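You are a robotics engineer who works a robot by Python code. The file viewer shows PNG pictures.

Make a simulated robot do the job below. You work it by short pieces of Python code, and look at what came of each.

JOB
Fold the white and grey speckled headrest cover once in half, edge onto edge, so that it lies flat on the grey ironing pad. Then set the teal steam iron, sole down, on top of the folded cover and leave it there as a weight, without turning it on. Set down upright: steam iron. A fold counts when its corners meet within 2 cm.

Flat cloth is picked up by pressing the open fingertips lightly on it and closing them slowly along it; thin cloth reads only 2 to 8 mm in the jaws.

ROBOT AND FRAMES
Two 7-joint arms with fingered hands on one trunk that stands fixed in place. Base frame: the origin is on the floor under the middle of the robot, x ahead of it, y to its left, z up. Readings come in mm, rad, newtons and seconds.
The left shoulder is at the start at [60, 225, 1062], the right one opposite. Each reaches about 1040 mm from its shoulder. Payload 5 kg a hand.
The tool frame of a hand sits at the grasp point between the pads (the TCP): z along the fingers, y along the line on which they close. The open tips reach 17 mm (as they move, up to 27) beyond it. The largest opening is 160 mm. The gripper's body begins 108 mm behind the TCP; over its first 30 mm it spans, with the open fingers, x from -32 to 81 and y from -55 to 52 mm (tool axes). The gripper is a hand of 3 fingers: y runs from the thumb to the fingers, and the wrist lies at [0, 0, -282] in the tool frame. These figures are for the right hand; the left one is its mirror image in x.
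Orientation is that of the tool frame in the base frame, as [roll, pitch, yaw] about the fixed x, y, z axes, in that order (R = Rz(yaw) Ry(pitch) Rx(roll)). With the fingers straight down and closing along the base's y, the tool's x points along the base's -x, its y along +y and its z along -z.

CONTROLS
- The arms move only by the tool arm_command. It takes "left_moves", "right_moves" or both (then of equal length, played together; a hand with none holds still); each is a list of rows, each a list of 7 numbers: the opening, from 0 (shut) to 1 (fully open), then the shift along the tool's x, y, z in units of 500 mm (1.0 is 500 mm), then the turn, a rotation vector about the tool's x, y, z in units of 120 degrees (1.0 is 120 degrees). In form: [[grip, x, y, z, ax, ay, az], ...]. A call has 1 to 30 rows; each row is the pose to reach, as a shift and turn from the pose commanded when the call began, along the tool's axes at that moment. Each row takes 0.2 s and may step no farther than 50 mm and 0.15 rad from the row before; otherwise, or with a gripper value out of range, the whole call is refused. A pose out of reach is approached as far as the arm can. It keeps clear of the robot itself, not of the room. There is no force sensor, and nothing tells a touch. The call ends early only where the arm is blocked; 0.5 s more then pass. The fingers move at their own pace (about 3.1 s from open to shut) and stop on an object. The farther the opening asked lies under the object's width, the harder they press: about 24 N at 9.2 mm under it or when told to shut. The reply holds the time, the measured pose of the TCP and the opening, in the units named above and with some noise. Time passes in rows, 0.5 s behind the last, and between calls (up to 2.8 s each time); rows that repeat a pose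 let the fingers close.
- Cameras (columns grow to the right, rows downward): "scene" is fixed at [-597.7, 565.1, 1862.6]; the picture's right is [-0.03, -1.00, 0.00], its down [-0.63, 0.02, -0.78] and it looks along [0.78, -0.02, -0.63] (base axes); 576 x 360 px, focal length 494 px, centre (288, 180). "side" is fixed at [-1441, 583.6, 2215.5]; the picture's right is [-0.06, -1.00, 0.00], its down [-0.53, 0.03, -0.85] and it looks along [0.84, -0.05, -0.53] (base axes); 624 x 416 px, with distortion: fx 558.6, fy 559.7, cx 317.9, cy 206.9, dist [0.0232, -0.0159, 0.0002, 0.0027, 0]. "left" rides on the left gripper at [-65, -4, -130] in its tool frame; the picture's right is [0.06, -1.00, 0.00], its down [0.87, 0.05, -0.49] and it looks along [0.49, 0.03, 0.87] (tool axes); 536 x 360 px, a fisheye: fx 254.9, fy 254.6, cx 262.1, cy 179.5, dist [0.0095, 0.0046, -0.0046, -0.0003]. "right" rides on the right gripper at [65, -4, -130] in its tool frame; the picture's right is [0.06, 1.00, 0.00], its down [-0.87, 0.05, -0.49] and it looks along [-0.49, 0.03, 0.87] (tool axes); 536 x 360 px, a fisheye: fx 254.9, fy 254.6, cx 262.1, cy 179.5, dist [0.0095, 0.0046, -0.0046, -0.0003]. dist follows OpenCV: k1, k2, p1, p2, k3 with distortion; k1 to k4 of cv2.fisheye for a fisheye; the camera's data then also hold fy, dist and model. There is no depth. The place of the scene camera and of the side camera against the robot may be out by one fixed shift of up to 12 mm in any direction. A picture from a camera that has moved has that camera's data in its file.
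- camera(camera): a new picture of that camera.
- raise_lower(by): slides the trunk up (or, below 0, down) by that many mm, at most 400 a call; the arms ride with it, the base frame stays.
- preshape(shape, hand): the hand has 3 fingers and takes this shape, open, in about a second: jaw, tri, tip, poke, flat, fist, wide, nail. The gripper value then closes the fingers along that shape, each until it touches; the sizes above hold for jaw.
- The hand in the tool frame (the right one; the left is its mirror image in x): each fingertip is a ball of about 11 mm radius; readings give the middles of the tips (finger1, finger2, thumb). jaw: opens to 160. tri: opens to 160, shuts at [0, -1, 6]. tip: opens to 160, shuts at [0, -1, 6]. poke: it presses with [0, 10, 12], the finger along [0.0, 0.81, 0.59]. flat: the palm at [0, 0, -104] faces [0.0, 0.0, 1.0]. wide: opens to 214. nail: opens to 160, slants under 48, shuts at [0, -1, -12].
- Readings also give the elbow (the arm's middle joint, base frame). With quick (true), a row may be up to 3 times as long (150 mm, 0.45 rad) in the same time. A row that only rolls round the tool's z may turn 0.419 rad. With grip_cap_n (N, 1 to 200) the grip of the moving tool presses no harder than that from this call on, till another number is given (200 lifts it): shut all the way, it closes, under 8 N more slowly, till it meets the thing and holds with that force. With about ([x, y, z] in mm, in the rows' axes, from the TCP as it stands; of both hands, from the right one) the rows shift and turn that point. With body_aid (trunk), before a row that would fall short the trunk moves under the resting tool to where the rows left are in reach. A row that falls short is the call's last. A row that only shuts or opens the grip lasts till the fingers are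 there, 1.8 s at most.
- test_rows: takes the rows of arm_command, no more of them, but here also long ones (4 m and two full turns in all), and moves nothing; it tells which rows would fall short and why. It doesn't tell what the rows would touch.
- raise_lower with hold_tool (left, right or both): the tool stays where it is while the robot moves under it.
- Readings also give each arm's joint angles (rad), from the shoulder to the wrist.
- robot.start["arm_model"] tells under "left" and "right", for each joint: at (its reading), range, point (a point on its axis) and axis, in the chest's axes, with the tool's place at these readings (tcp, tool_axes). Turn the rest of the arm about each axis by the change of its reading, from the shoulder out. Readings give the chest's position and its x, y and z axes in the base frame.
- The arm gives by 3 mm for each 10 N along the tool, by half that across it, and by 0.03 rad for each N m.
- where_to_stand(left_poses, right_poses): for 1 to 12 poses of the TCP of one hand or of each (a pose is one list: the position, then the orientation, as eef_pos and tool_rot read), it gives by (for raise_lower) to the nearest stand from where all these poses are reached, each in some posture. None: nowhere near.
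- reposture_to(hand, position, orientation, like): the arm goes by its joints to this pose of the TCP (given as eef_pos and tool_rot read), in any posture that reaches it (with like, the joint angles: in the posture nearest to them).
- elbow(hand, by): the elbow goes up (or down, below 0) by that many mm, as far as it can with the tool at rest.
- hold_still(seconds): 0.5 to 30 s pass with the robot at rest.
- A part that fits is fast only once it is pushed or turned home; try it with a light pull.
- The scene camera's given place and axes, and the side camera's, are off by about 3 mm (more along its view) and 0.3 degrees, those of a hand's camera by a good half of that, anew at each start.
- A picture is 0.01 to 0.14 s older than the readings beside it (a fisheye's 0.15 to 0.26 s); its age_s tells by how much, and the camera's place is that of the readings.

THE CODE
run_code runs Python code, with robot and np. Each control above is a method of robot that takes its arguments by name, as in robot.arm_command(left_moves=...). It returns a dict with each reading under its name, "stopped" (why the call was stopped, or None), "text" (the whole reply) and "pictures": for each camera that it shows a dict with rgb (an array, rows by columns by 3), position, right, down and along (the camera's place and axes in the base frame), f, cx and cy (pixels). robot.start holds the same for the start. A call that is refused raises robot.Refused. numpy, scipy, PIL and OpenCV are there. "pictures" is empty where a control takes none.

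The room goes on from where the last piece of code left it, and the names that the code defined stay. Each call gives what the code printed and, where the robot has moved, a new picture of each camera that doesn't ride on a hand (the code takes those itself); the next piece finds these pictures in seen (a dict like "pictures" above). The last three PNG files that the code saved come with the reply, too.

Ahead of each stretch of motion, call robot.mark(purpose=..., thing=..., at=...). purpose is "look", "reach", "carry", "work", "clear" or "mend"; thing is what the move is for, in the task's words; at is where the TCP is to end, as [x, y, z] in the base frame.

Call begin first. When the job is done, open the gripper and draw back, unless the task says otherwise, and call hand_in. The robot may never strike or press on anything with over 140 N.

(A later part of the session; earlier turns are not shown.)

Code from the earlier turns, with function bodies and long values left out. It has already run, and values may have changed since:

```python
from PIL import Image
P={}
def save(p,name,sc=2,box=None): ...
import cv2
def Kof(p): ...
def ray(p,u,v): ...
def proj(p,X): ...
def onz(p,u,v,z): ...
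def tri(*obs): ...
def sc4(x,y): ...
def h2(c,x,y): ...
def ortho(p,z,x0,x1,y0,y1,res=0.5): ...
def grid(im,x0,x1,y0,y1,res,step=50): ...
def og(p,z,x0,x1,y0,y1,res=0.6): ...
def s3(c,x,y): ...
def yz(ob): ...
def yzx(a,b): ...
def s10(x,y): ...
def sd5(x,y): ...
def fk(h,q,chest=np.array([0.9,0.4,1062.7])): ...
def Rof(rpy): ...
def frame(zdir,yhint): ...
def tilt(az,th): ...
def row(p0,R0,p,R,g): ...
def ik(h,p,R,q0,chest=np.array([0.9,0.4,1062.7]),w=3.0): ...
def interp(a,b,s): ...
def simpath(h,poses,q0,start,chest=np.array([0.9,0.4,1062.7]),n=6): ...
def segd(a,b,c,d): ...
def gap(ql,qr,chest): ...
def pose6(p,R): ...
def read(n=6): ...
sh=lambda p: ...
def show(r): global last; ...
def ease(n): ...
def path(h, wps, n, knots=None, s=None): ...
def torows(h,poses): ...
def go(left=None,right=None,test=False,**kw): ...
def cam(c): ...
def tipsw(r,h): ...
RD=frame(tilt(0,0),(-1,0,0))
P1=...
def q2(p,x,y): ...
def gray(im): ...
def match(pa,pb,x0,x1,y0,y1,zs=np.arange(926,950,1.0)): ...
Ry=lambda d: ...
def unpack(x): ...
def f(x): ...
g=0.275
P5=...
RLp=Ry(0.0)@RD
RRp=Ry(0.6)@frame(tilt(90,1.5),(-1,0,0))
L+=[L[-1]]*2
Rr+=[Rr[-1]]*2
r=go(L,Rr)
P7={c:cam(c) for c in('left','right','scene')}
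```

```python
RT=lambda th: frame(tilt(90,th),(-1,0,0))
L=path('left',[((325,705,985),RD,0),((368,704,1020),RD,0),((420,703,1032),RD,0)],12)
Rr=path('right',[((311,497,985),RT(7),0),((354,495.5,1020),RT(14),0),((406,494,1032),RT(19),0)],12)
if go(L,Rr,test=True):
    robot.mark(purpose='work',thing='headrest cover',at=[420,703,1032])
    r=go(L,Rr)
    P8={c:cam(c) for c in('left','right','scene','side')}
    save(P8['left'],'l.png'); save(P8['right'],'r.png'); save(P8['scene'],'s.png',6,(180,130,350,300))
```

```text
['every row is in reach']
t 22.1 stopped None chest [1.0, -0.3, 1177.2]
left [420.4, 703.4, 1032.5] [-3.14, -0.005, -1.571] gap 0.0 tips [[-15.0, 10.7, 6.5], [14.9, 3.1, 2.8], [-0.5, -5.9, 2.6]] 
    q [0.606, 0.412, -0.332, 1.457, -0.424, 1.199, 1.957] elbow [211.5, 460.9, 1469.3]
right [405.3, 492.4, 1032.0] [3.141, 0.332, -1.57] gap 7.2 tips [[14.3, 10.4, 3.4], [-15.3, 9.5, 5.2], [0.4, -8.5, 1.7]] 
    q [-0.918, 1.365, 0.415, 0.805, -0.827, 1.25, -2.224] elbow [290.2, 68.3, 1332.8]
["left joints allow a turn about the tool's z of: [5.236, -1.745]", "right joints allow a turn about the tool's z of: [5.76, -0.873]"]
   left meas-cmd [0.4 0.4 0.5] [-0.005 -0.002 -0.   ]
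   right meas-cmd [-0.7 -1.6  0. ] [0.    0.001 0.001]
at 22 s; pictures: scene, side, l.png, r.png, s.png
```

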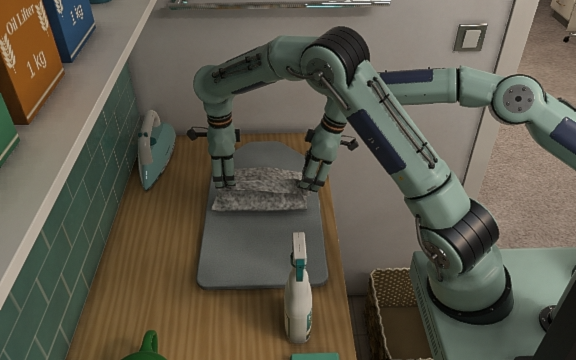

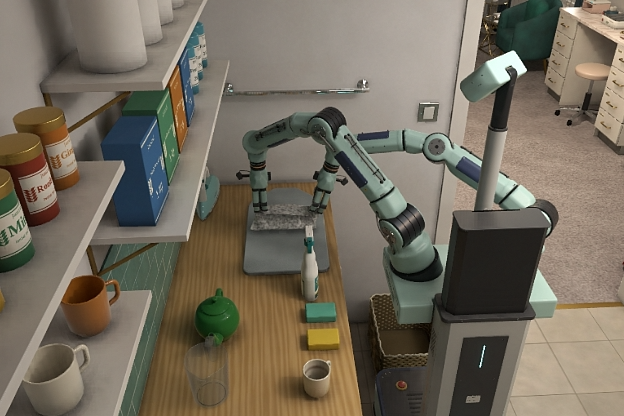

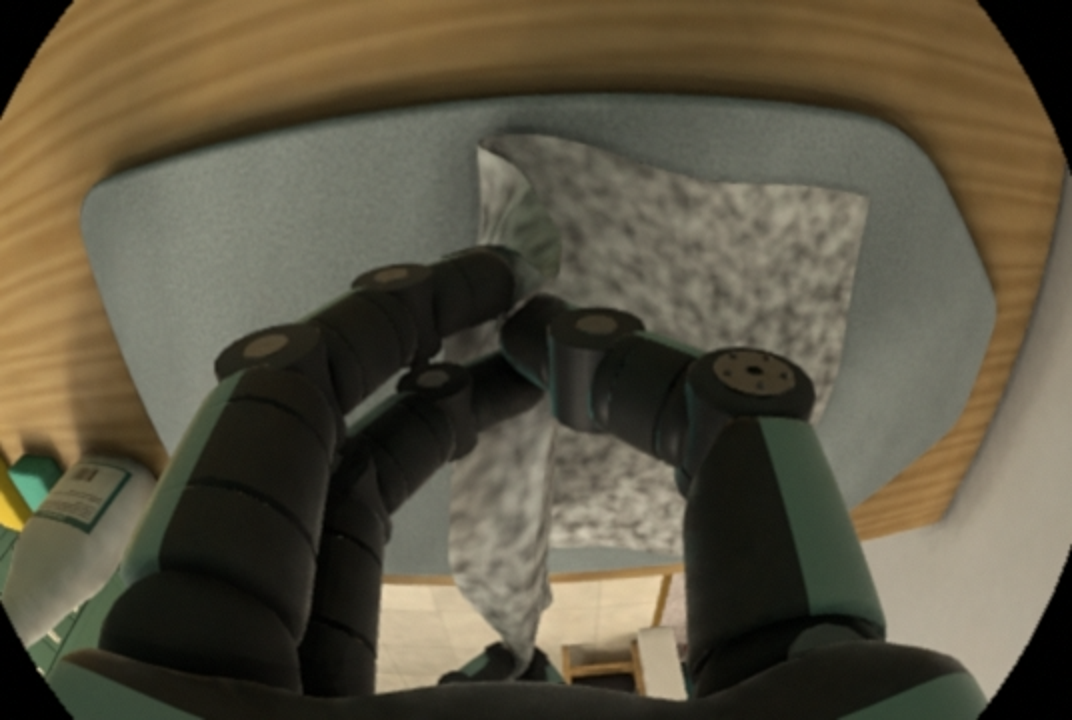

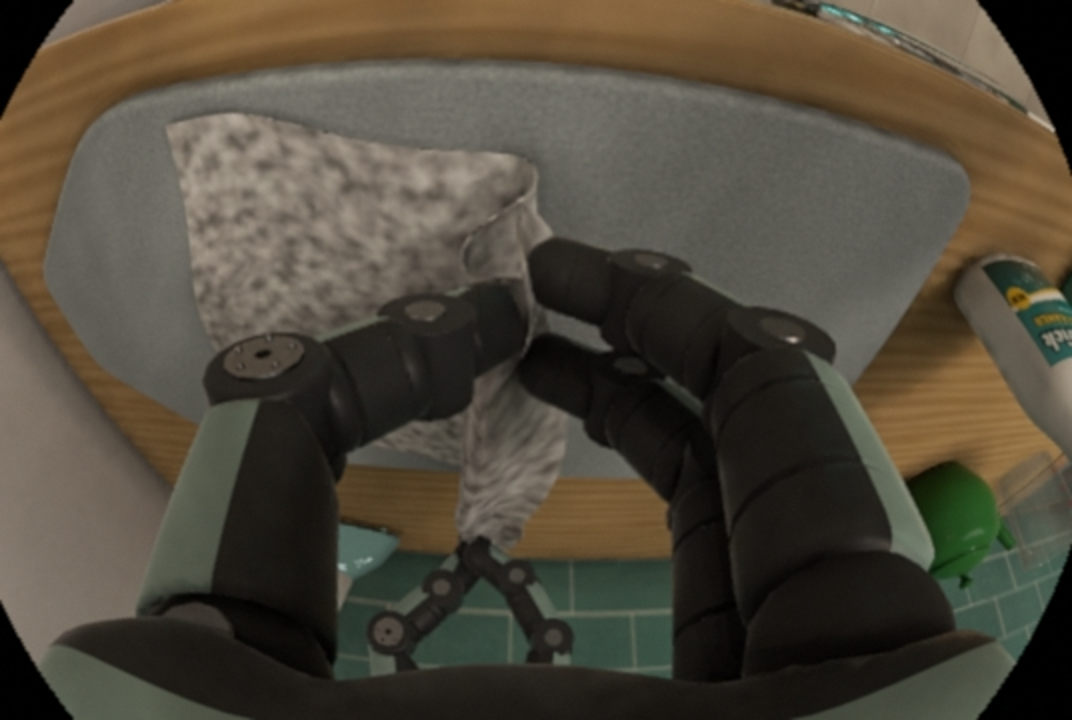

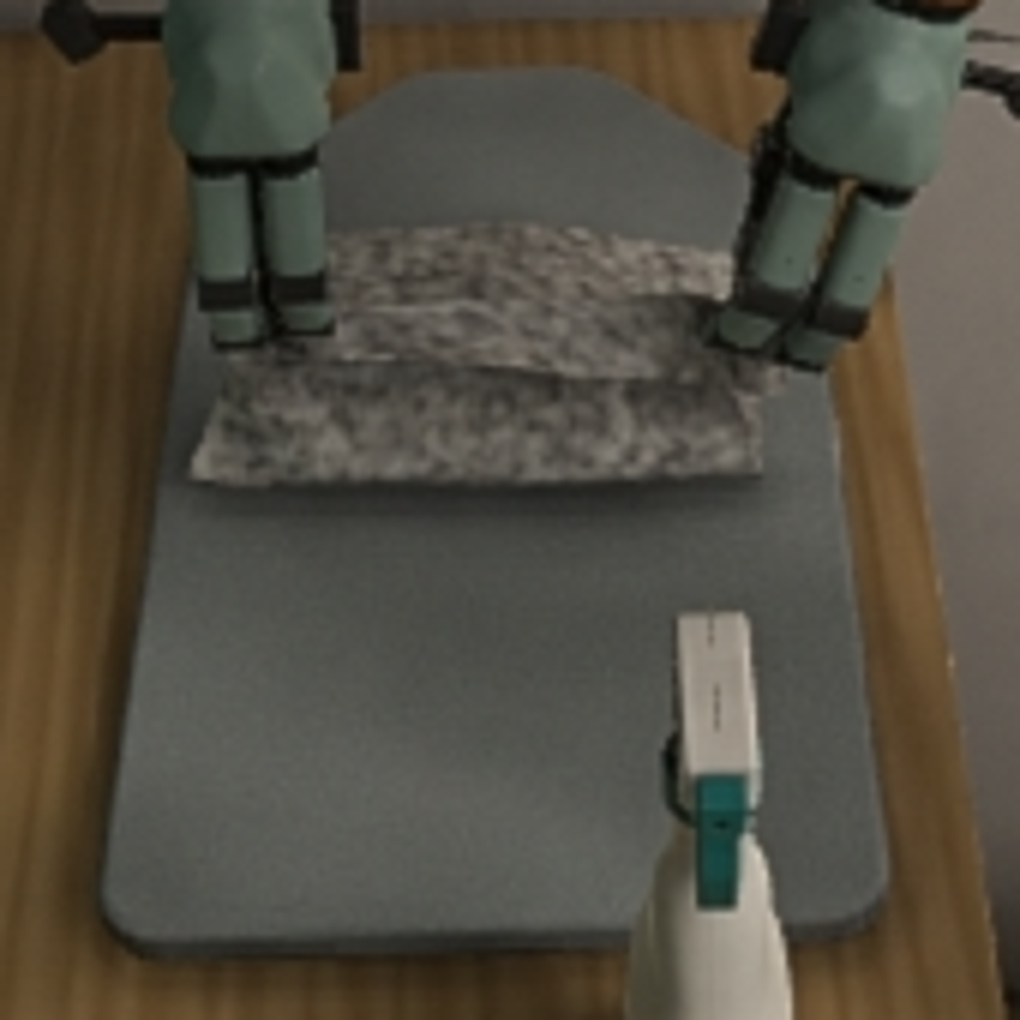

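```python
print('FL',onz(*q2(P8['left'],868,197),932.5),'FR',onz(*q2(P8['right'],166,127),932.5))
print('fold left',onz(*q2(P8['left'],478,146),940),'fold right',onz(*q2(P8['right'],537,172),940))
save(P8['left'],'l.png',6,(200,55,330,345)); save(P8['right'],'r.png',6,(200,60,330,300)); save(P8['side'],'s.png',9,(235,180,345,260))
```

```text
FL [604.41401593 723.74375776 932.5       ] FR [581.124319   463.04857793 932.5       ]
fold left [404.79643227 747.77798317 940.        ] fold right [402.91793567 488.41626267 940.        ]
at 22 s; pictures: l.png, r.png, s.png
```

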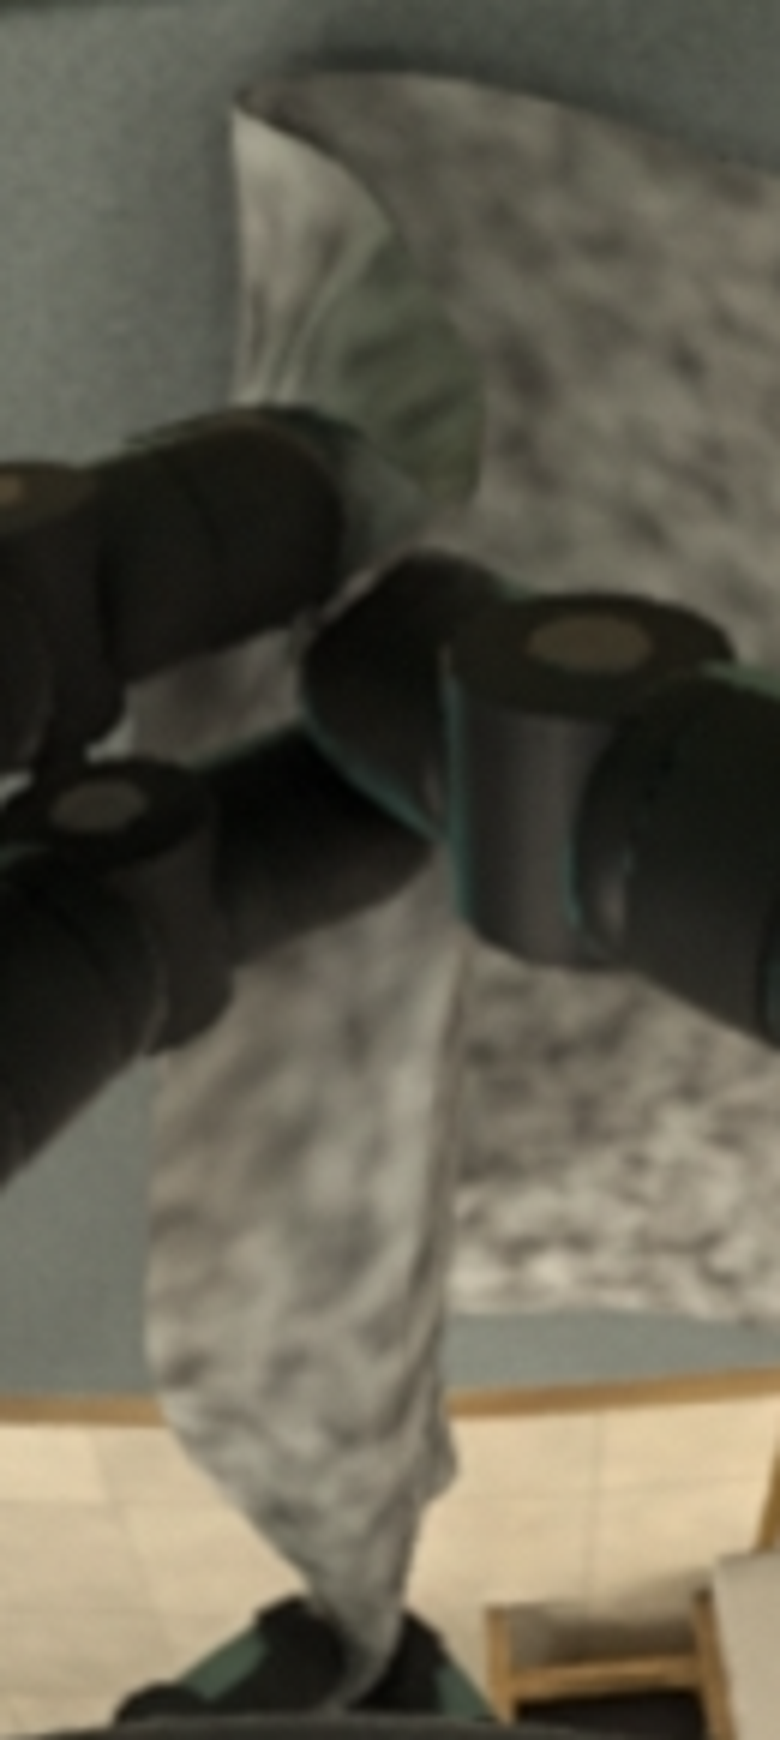

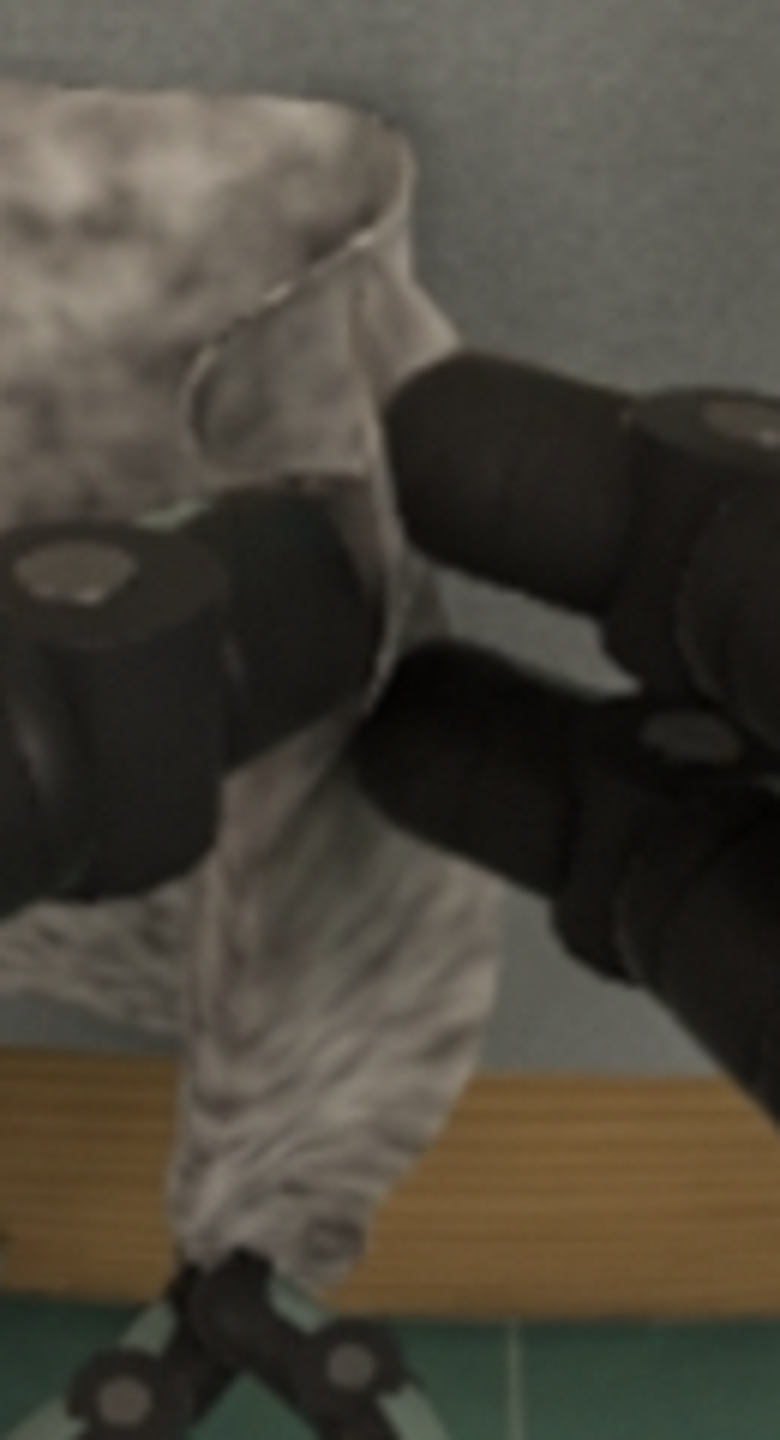

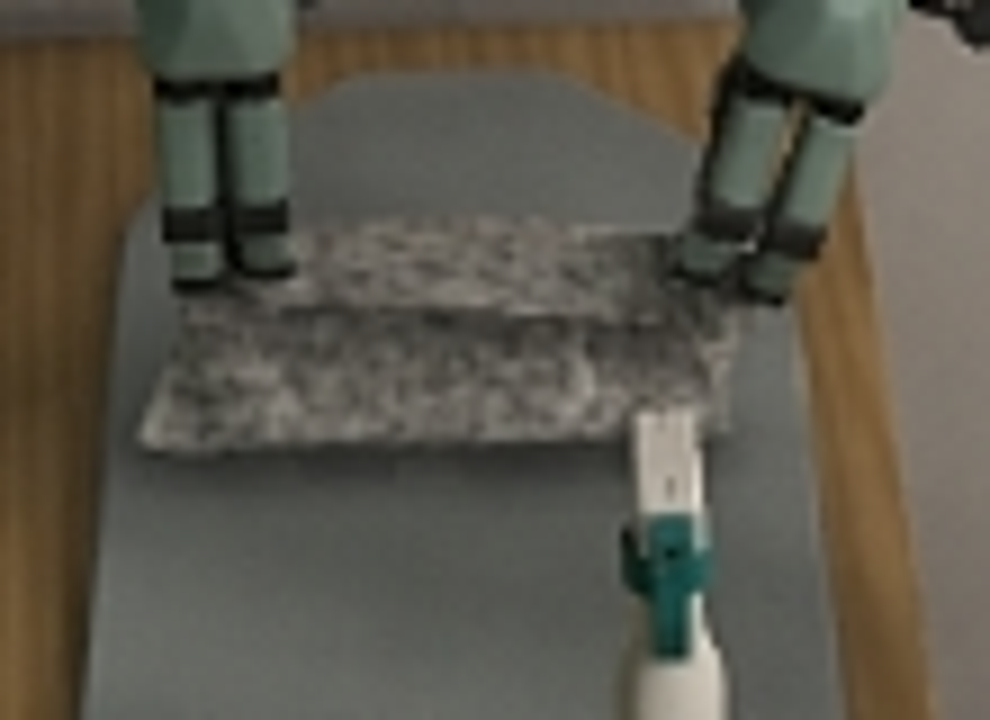

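```python
def cz(p,x,y,x0,y0,s): return (p,x0+(x+.5)/s-.5,y0+(y+.5)/s-.5)
print('NL',tri(cz(P8['left'],125,442,200,55,6),cz(P8['scene'],216,347,180,130,6)))
print('NR',tri(cz(P8['right'],460,345,200,60,6),cz(P8['scene'],780,393,180,130,6)))
print('left side bulge',tri(cz(P8['left'],480,400,200,55,6),cz(P8['scene'],222,385,180,130,6)))
print('fold left',tri(cz(P8['left'],235,100,200,55,6),cz(P8['scene'],190,472,180,130,6)))
print('fold right',tri(cz(P8['right'],412,165,200,60,6),cz(P8['scene'],762,470,180,130,6)))
print(tipsw(r,'left'),tipsw(r,'right'))
print(proj(P8['scene'],tipsw(r,'left')),(proj(P8['scene'],tipsw(r,'left'))-[180,130])*6,(proj(P8['scene'],tipsw(r,'right'))-[180,130])*6)
```

```text
NL (array([ 400. ,  726. , 1029.2]), [0.2, 0.2])
NR (array([397.9, 479.2, 999.1]), [0.9, 0.9])
left side bulge (array([432.1, 722.6, 985. ]), [8.3, 8.3])
fold left (array([406.3, 747.8, 949.6]), [2.2, 2.2])
fold right (array([403. , 485.3, 947.8]), [0.3, 0.3])
[[ 409.71341446  718.36940435 1025.90804863]
 [ 417.30142587  688.48679243 1029.76960108]
 [ 426.30423249  703.88583828 1029.90693234]] [[ 394.90787486  479.97877776 1024.13063071]
 [ 395.78405621  508.54995435 1032.07608061]
 [ 413.79884689  492.58434137 1030.25769701]]
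[[218.87222366 185.95055607]
 [230.28365776 182.78554549]
 [224.68956991 180.7033928 ]] [[233.23334195 335.70333639]
 [301.70194657 316.71327294]
 [268.13741947 304.22035677]] [[776.20151362 350.29498577]
 [711.23876754 336.31830844]
 [745.41924748 312.68508662]]
at 22 s; pictures: none, as the robot has not moved
```

```python
L=path('left',[((480,705,1018),RD,0),((520,707,990),RD,0),((541,708,966),RD,0)],12)
Rr=path('right',[((462,491,1018),RT(24),0),((500,489,992),RT(27),0),((520,488,970),RT(28),0)],12)
if go(L,Rr,test=True):
    robot.mark(purpose='work',thing='headrest cover',at=[541,708,966])
    r=go(L,Rr)
    P9={c:cam(c) for c in('left','right','scene','side')}
    save(P9['left'],'l.png'); save(P9['right'],'r.png'); save(P9['scene'],'s.png',7,(190,125,345,245))
```

```text
['every row is in reach']
t 27.8 stopped None chest [1.0, -0.1, 1177.2]
left [541.7, 706.0, 968.4] [-3.142, -0.007, -1.572] gap 0.0 tips [[-15.0, 10.7, 6.5], [14.6, 3.0, 4.7], [-0.5, -5.9, 2.6]] 
    q [0.564, 0.731, -0.318, 1.094, -0.398, 1.295, 2.012] elbow [305.9, 477.3, 1377.6]
right [518.8, 490.0, 969.8] [3.141, 0.483, -1.567] gap 6.1 tips [[14.7, 9.8, 4.5], [-15.3, 9.5, 5.2], [0.4, -8.5, 1.7]] 
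    q [-0.754, 1.538, 0.482, 0.606, -0.778, 1.124, -2.436] elbow [340.7, 55.1, 1255.1]
["left joints allow a turn about the tool's z of: [5.236, -1.571]", "right joints allow a turn about the tool's z of: [5.76, -0.524]"]
   left meas-cmd [ 0.7 -2.   2.4] [-0.007  0.    -0.001]
   right meas-cmd [-1.2  2.  -0.2] [-0.006  0.001  0.004]
at 28 s; pictures: scene, side, l.png, r.png, s.png
```

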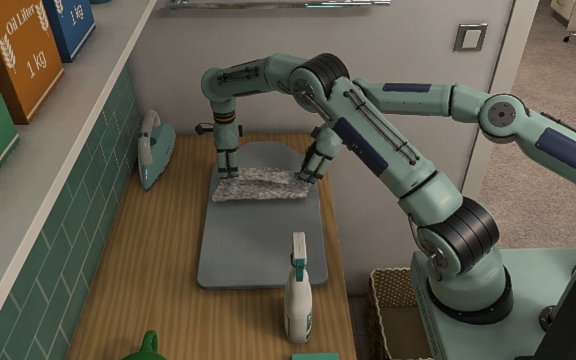

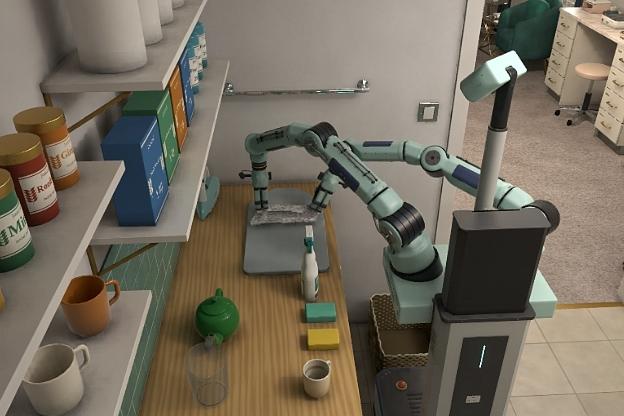

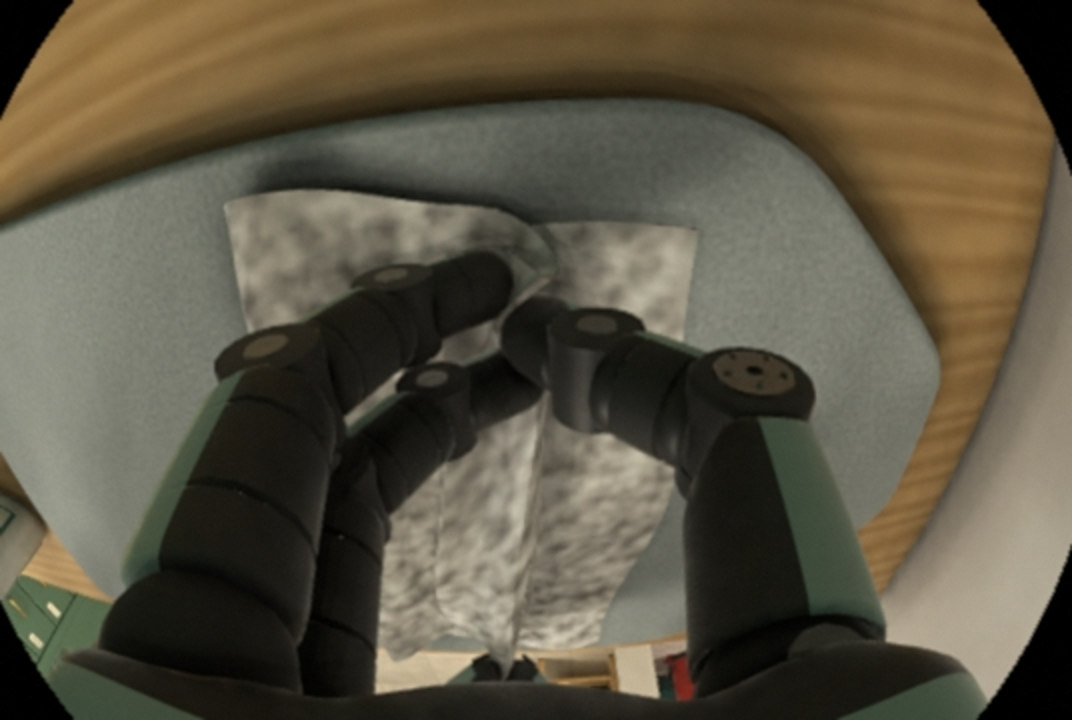

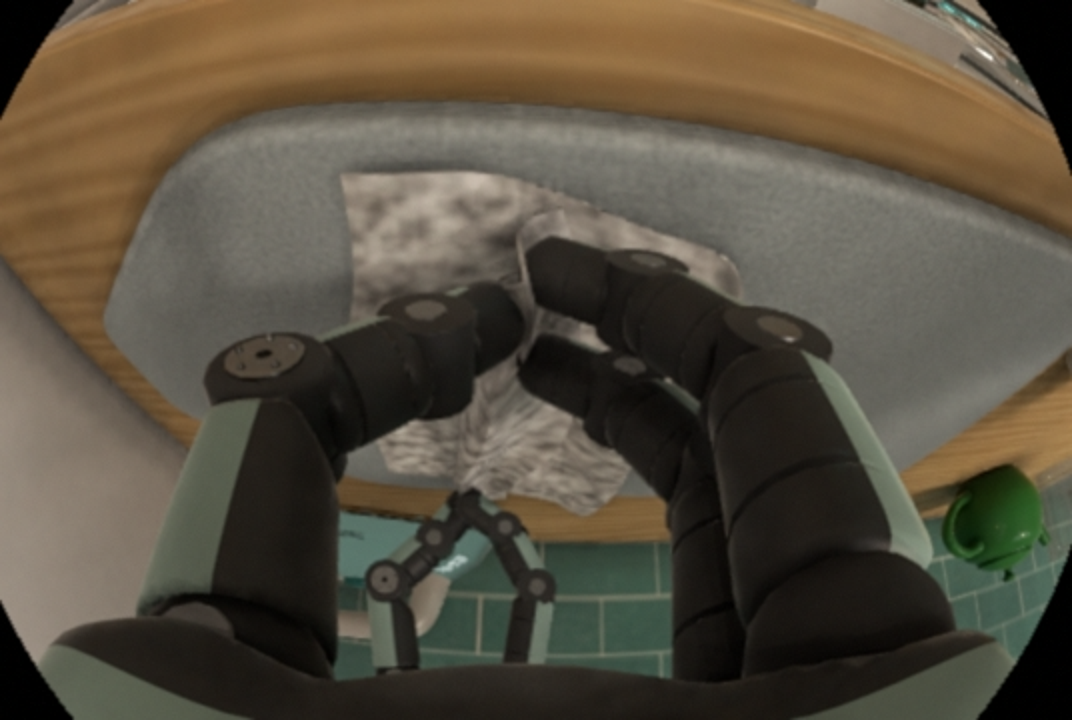

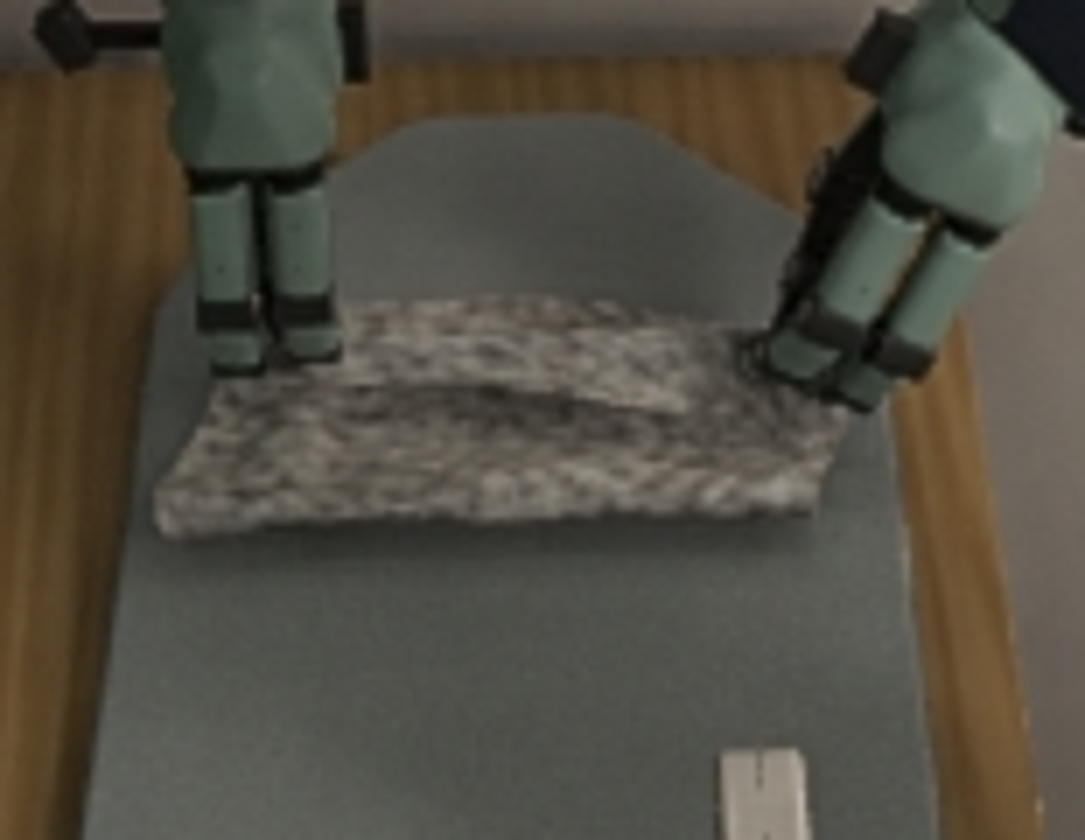

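```python
print('FL',onz(*q2(P9['left'],697,229),932.5),'FR',onz(*q2(P9['right'],341,174),932.5))
print('fold left',tri(q2(P9['left'],225,205),cz(P9['scene'],155,510,190,125,7)),tri(q2(P9['left'],225,205),q2(P9['right'],595,510)))
print('fold right',tri(q2(P9['right'],738,275),cz(P9['scene'],818,497,190,125,7)))
print('NR',tri(q2(P9['right'],566,213),cz(P9['scene'],850,418,190,125,7)))
B=(380,640,430,780)
a=np.vstack([og(P9['left'],940,*B,0.45),og(P9['right'],940,*B,0.45)]); Image.fromarray(a).save('a.png')
save(P9['left'],'l.png',6,(100,80,360,200)); save(P9['right'],'r.png',6,(160,75,390,270))
```

```text
FL [601.61929184 724.33798108 932.5       ] FR [577.21270125 462.08383601 932.5       ]
fold left (array([448.2, 749.4, 952.6]), [1.6, 1.6]) (array([447.2, 750.4, 946.2]), [2.9, 2.9])
fold right (array([452.3, 481.2, 948. ]), [1.7, 1.7])
NR (array([509.2, 465.7, 943.1]), [0.1, 0.1])
at 28 s; pictures: a.png, l.png, r.png
```

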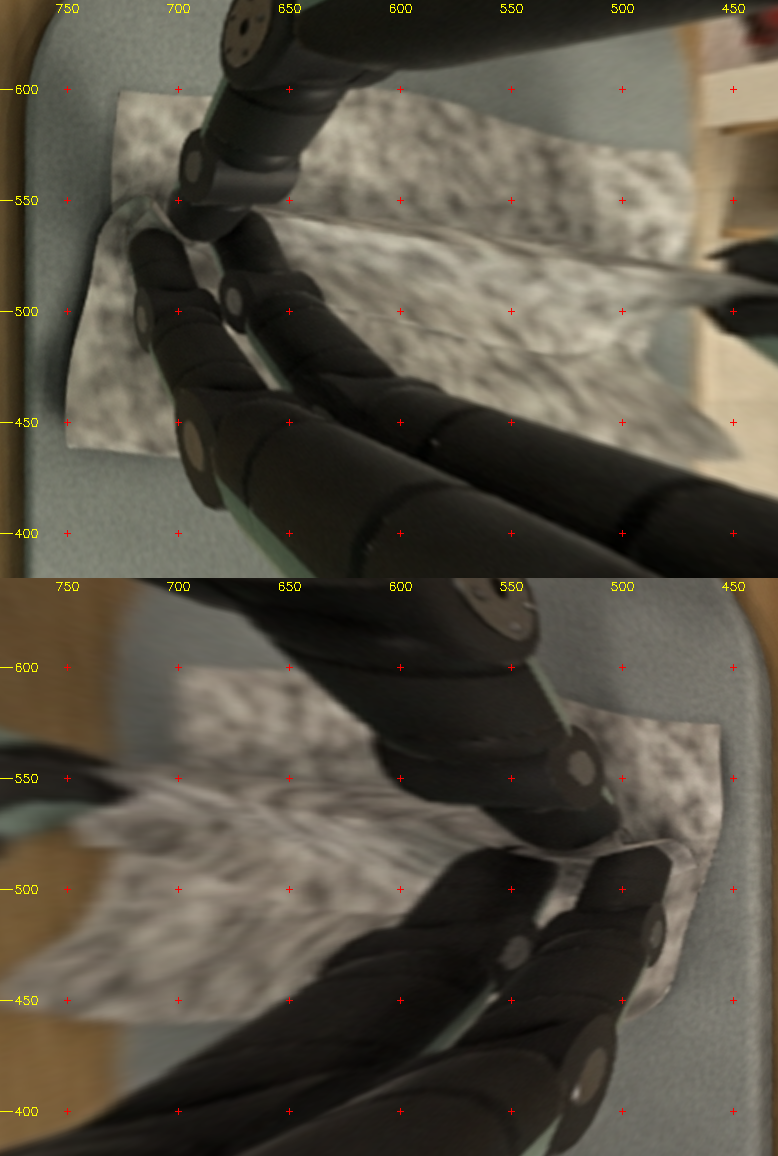

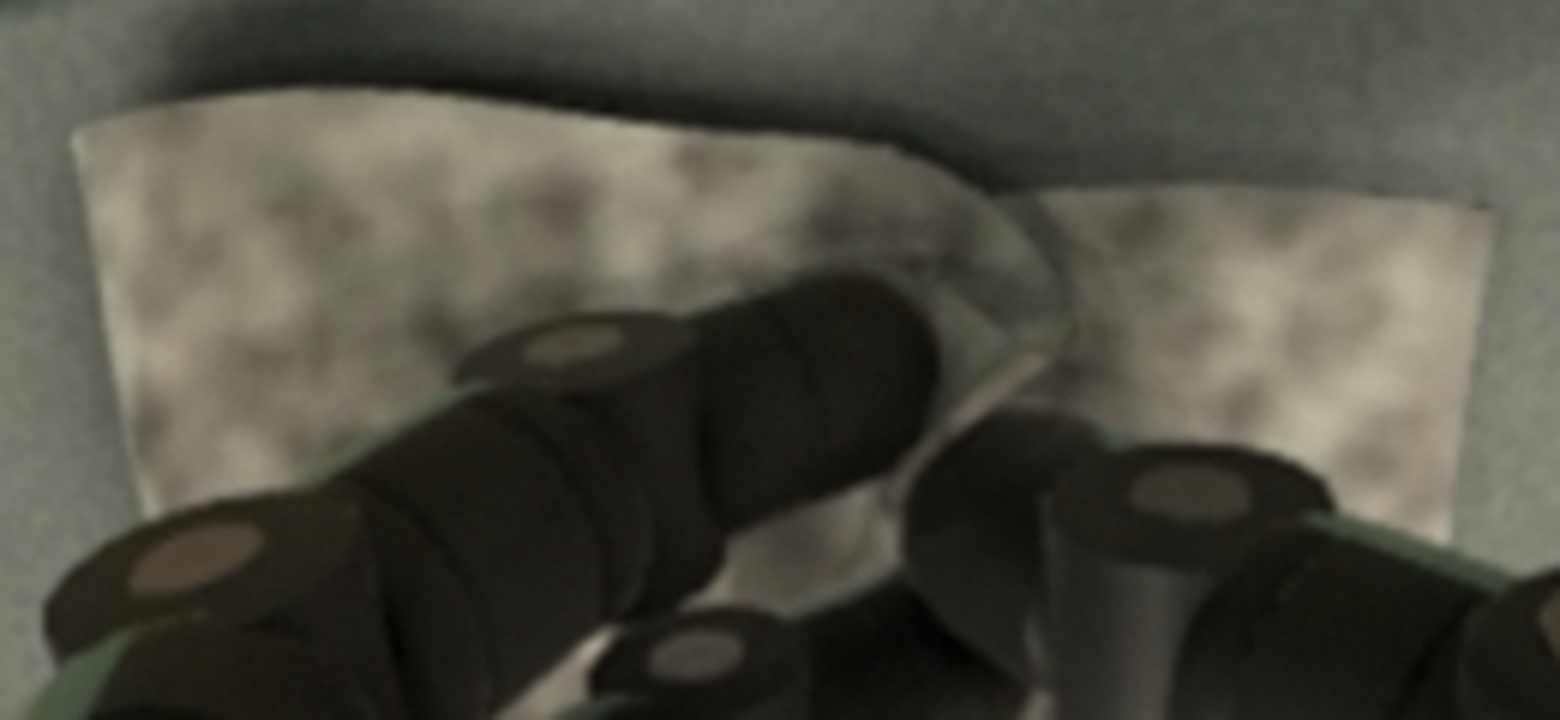

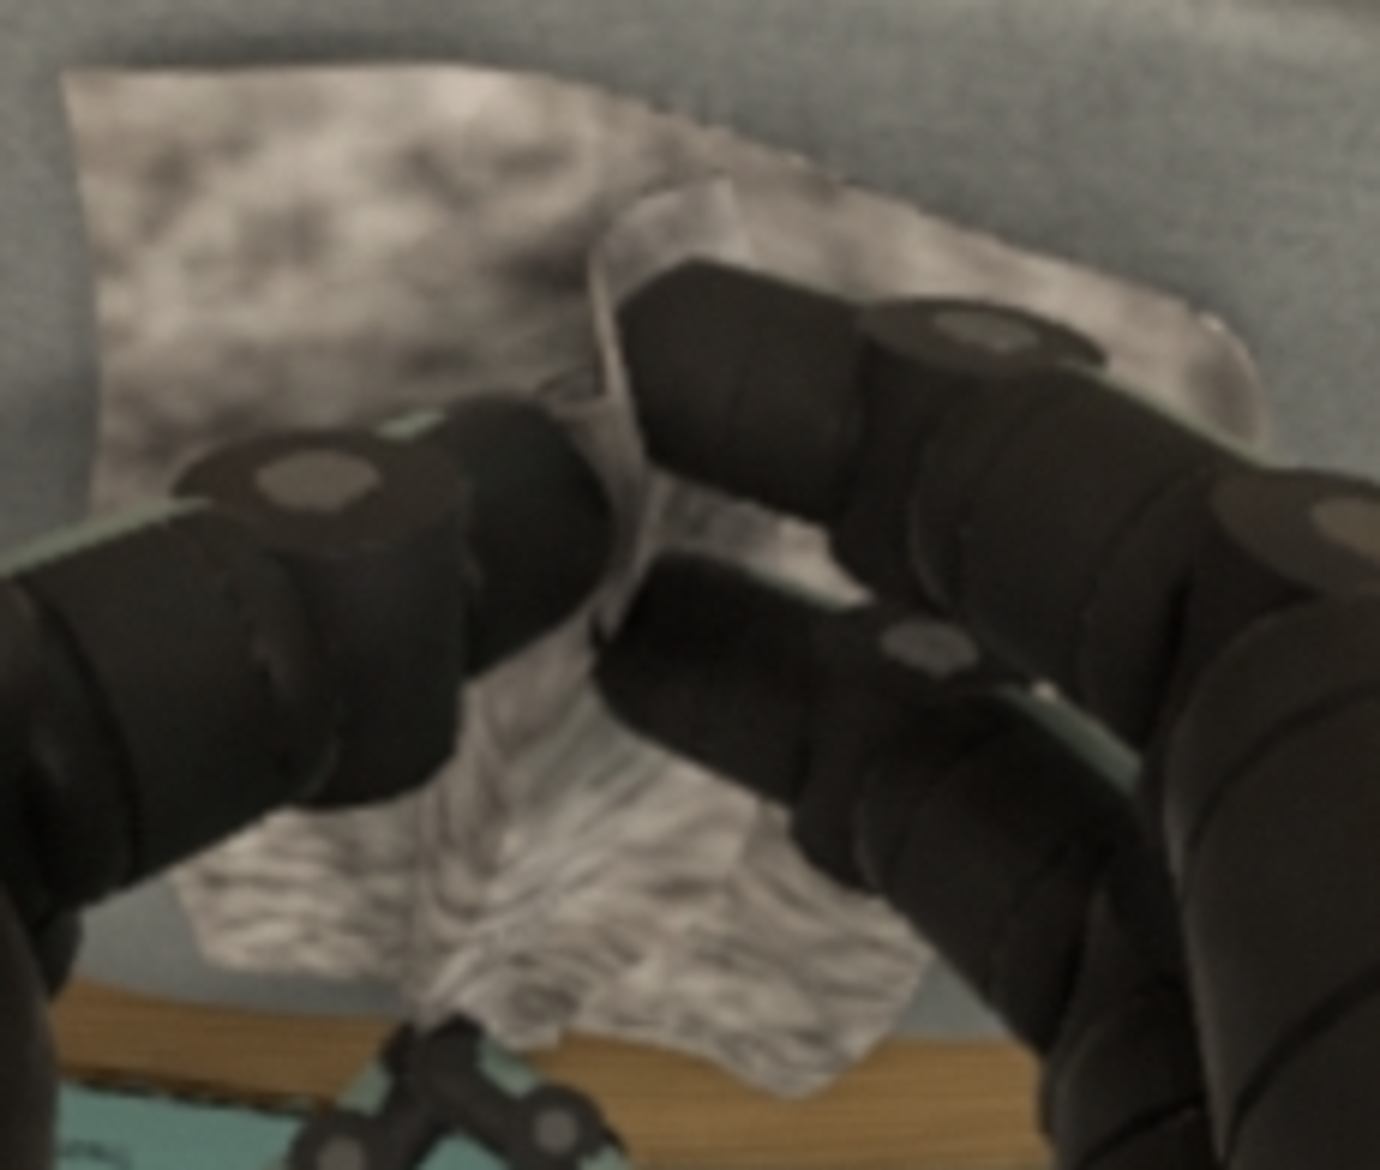

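```python
RB=(220,640,440,770); rs=0.5
def ref_mosaic():
    acc=0;W=0
    for p,dx,dy,w in [(P['left'],-1.0,0,0.7),(P1['left'],1.5,-1,1),(P1['right'],-2,1.5,1),(P5['left'],1.5,-1,1.0)]:
        im=ortho(p,932.5,RB[0]-dx,RB[1]-dx,RB[2]-dy,RB[3]-dy,rs)
        g=cv2.cvtColor(im,cv2.COLOR_RGB2GRAY).astype(np.float32)
        ok=cv2.erode((cv2.GaussianBlur(g,(0,0),2)>62).astype(np.uint8),np.ones((21,21))).astype(np.float32)
        ok=cv2.GaussianBlur(ok,(0,0),3)*w
        acc=acc+gray(im)*ok; W=W+ok
    return acc/np.maximum(W,0.05)
REF=ref_mosaic()
Image.fromarray(np.clip(128+REF*4,0,255).astype(np.uint8)).save('a.png')
def findmat(p,z,x,y,half=12,mirror=False,angs=range(-20,21,5),scs=(0.8,0.9,1,1.1,1.25)):
    big=gray(ortho(p,z,x-40,x+40,y-40,y+40,rs))
    if mirror: big=big[::-1].copy()
    best=(-1,)
    n=int(half/rs)
    for a in angs:
      for sx in scs:
        M=cv2.getRotationMatrix2D((80,80),a,1.0); M[1]*=sx; M[1,2]+=80*(1-sx)
        t=cv2.warpAffine(big,M,(160,160))[80-n:80+n+1,80-n:80+n+1]
        m=cv2.matchTemplate(REF,t,cv2.TM_CCOEFF_NORMED); i,j=np.unravel_index(m.argmax(),m.shape)
        if m.max()>best[0]: best=(round(float(m.max()),2),RB[1]-(i+n)*rs,RB[3]-(j+n)*rs,a,sx)
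    return best
print('left top layer')
for x,y in [(462,735),(480,733),(500,732)]: print((x,y),findmat(P9['left'],957,x,y,11,True))
print('left bottom',findmat(P9['left'],932.5,585,708,12))
print('right bottom')
for x,y in [(560,478),(540,478),(520,480),(470,490)]: print((x,y),findmat(P9['right'],932.5,x,y,11))
for z in (950,958):
  print('top layer from left cam',z)
  for x,y in [(470,560),(470,530),(468,505)]: print((x,y),findmat(P9['left'],z,x,y,14,True))
  print('top layer from right cam',z)
  for x,y in [(470,600),(470,640),(470,680)]: print((x,y),findmat(P9['right'],z,x,y,14,True))
```

```text
left top layer
(462, 735) (0.79, np.float64(339.0), np.float64(673.5), -10, 1)
(480, 733) (0.79, np.float64(408.5), np.float64(730.0), -5, 0.9)
(500, 732) (0.81, np.float64(462.5), np.float64(488.5), -15, 1.1)
left bottom (0.82, np.float64(580.0), np.float64(488.5), 5, 1)
right bottom
(560, 478) (0.91, np.float64(562.0), np.float64(592.0), 5, 1.25)
(540, 478) (0.82, np.float64(539.5), np.float64(526.5), 5, 1.25)
(520, 480) (0.81, np.float64(579.5), np.float64(514.5), 20, 1.25)
(470, 490) (0.91, np.float64(322.5), np.float64(457.5), 20, 1.25)
top layer from left cam 950
(470, 560) (0.79, np.float64(623.5), np.float64(548.5), -20, 1.25)
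(470, 530) (0.68, np.float64(524.0), np.float64(621.5), -10, 1.25)
(468, 505) (0.73, np.float64(538.5), np.float64(637.0), 10, 1)
top layer from right cam 950
(470, 600) (0.93, np.float64(617.5), np.float64(541.0), 20, 1.1)
(470, 640) (0.82, np.float64(382.5), np.float64(463.0), -15, 1.25)
(470, 680) (0.78, np.float64(417.0), np.float64(686.5), -5, 0.9)
top layer from left cam 958
(470, 560) (0.79, np.float64(314.5), np.float64(685.5), 5, 0.9)
(470, 530) (0.77, np.float64(234.5), np.float64(681.0), 20, 1)
(468, 505) (0.86, np.float64(272.5), np.float64(736.0), 10, 1.25)
top layer from right cam 958
(470, 600) (0.84, np.float64(593.0), np.float64(497.0), 20, 1.1)
(470, 640) (0.82, np.float64(339.0), np.float64(503.0), -10, 1)
(470, 680) (0.73, np.float64(494.0), np.float64(587.5), 20, 1.1)
at 28 s; pictures: a.png
```

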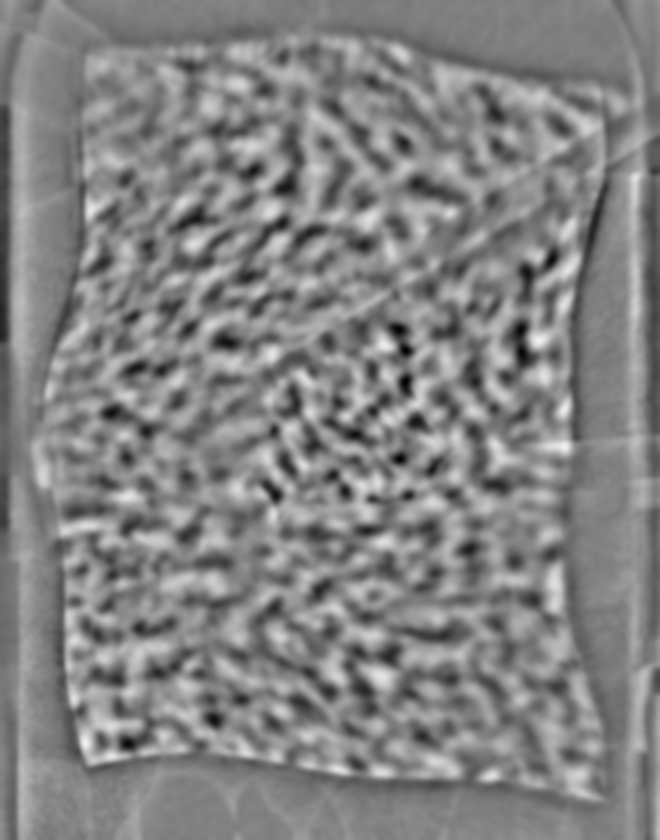

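```python
def enh(im):
    g=cv2.cvtColor(im,cv2.COLOR_RGB2GRAY).astype(np.float32); g=g/np.maximum(cv2.GaussianBlur(g,(0,0),40),20)
    g=np.clip((g-1)*350+128,0,255).astype(np.uint8); return np.dstack([g]*3)
res=0.33
a=grid(enh(ortho(P5['left'],932.5,280,500,680,770,res)),280,500,680,770,res,20)
b=grid(enh(ortho(P9['left'],958,380,600,680,770,res)),380,600,680,770,res,20)
b2=enh(ortho(P9['left'],958,380,600,680,770,res))[::-1]
a2=grid(enh(ortho(P8['left'],932.5,380,600,680,770,res)),380,600,680,770,res,20)
Image.fromarray(np.hstack([a,b2,b,a2])).save('a.png')
ims=[grid(enh(ortho(p['right'],932.5,390,610,445,535,res)),390,610,445,535,res,20) for p in (P1,P5,P8,P9)]
Image.fromarray(np.hstack(ims)).save('b.png')
```

```text
at 28 s; pictures: a.png, b.png
```

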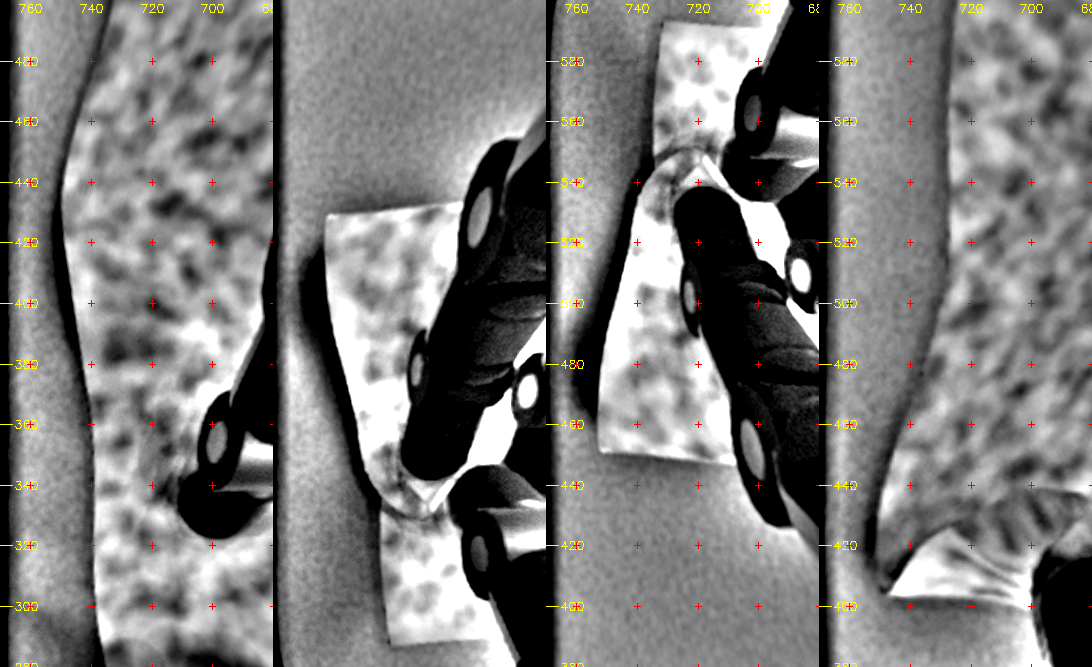

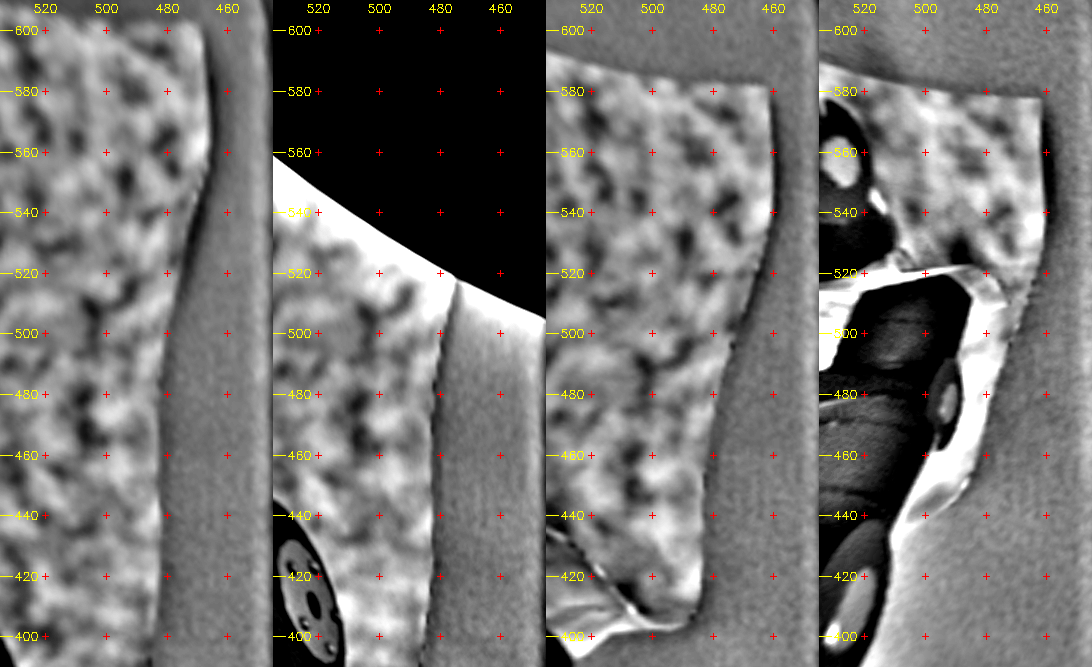

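```python
def ony(p,u,v,y):
    o,d=ray(p,u,v); return (o+d*(y-o[1])/d[1]).round(1)
for pt in [(630,465),(615,495),(595,512),(570,508),(535,497)]: print('left end',ony(*q2(P9['right'],*pt),750))
for pt in [(385,650),(398,660),(420,648),(470,645)]: print('right end',ony(*q2(P9['left'],*pt),485))
save(P9['left'],'l.png',9,(175,235,320,350)); save(P9['side'],'s.png',12,(240,190,335,240))
ims=[cam('scene')['rgb'].astype(np.float32) for i in range(8)]
av=np.mean(ims,0); save(np.clip(av*1.5,0,255).astype(np.uint8),'a.png',12,(205,160,325,210))
```

```text
left end [419.6 750.  906. ]
left end [433.3 750.  932. ]
left end [449.7 750.  946.3]
left end [469.3 750.  943.5]
left end [496.5 750.  935.6]
right end [440.1 485.  950.9]
right end [449.7 485.  957.5]
right end [462.4 485.  948. ]
right end [493.4 485.  944.9]
at 28 s; pictures: l.png, s.png, a.png
```

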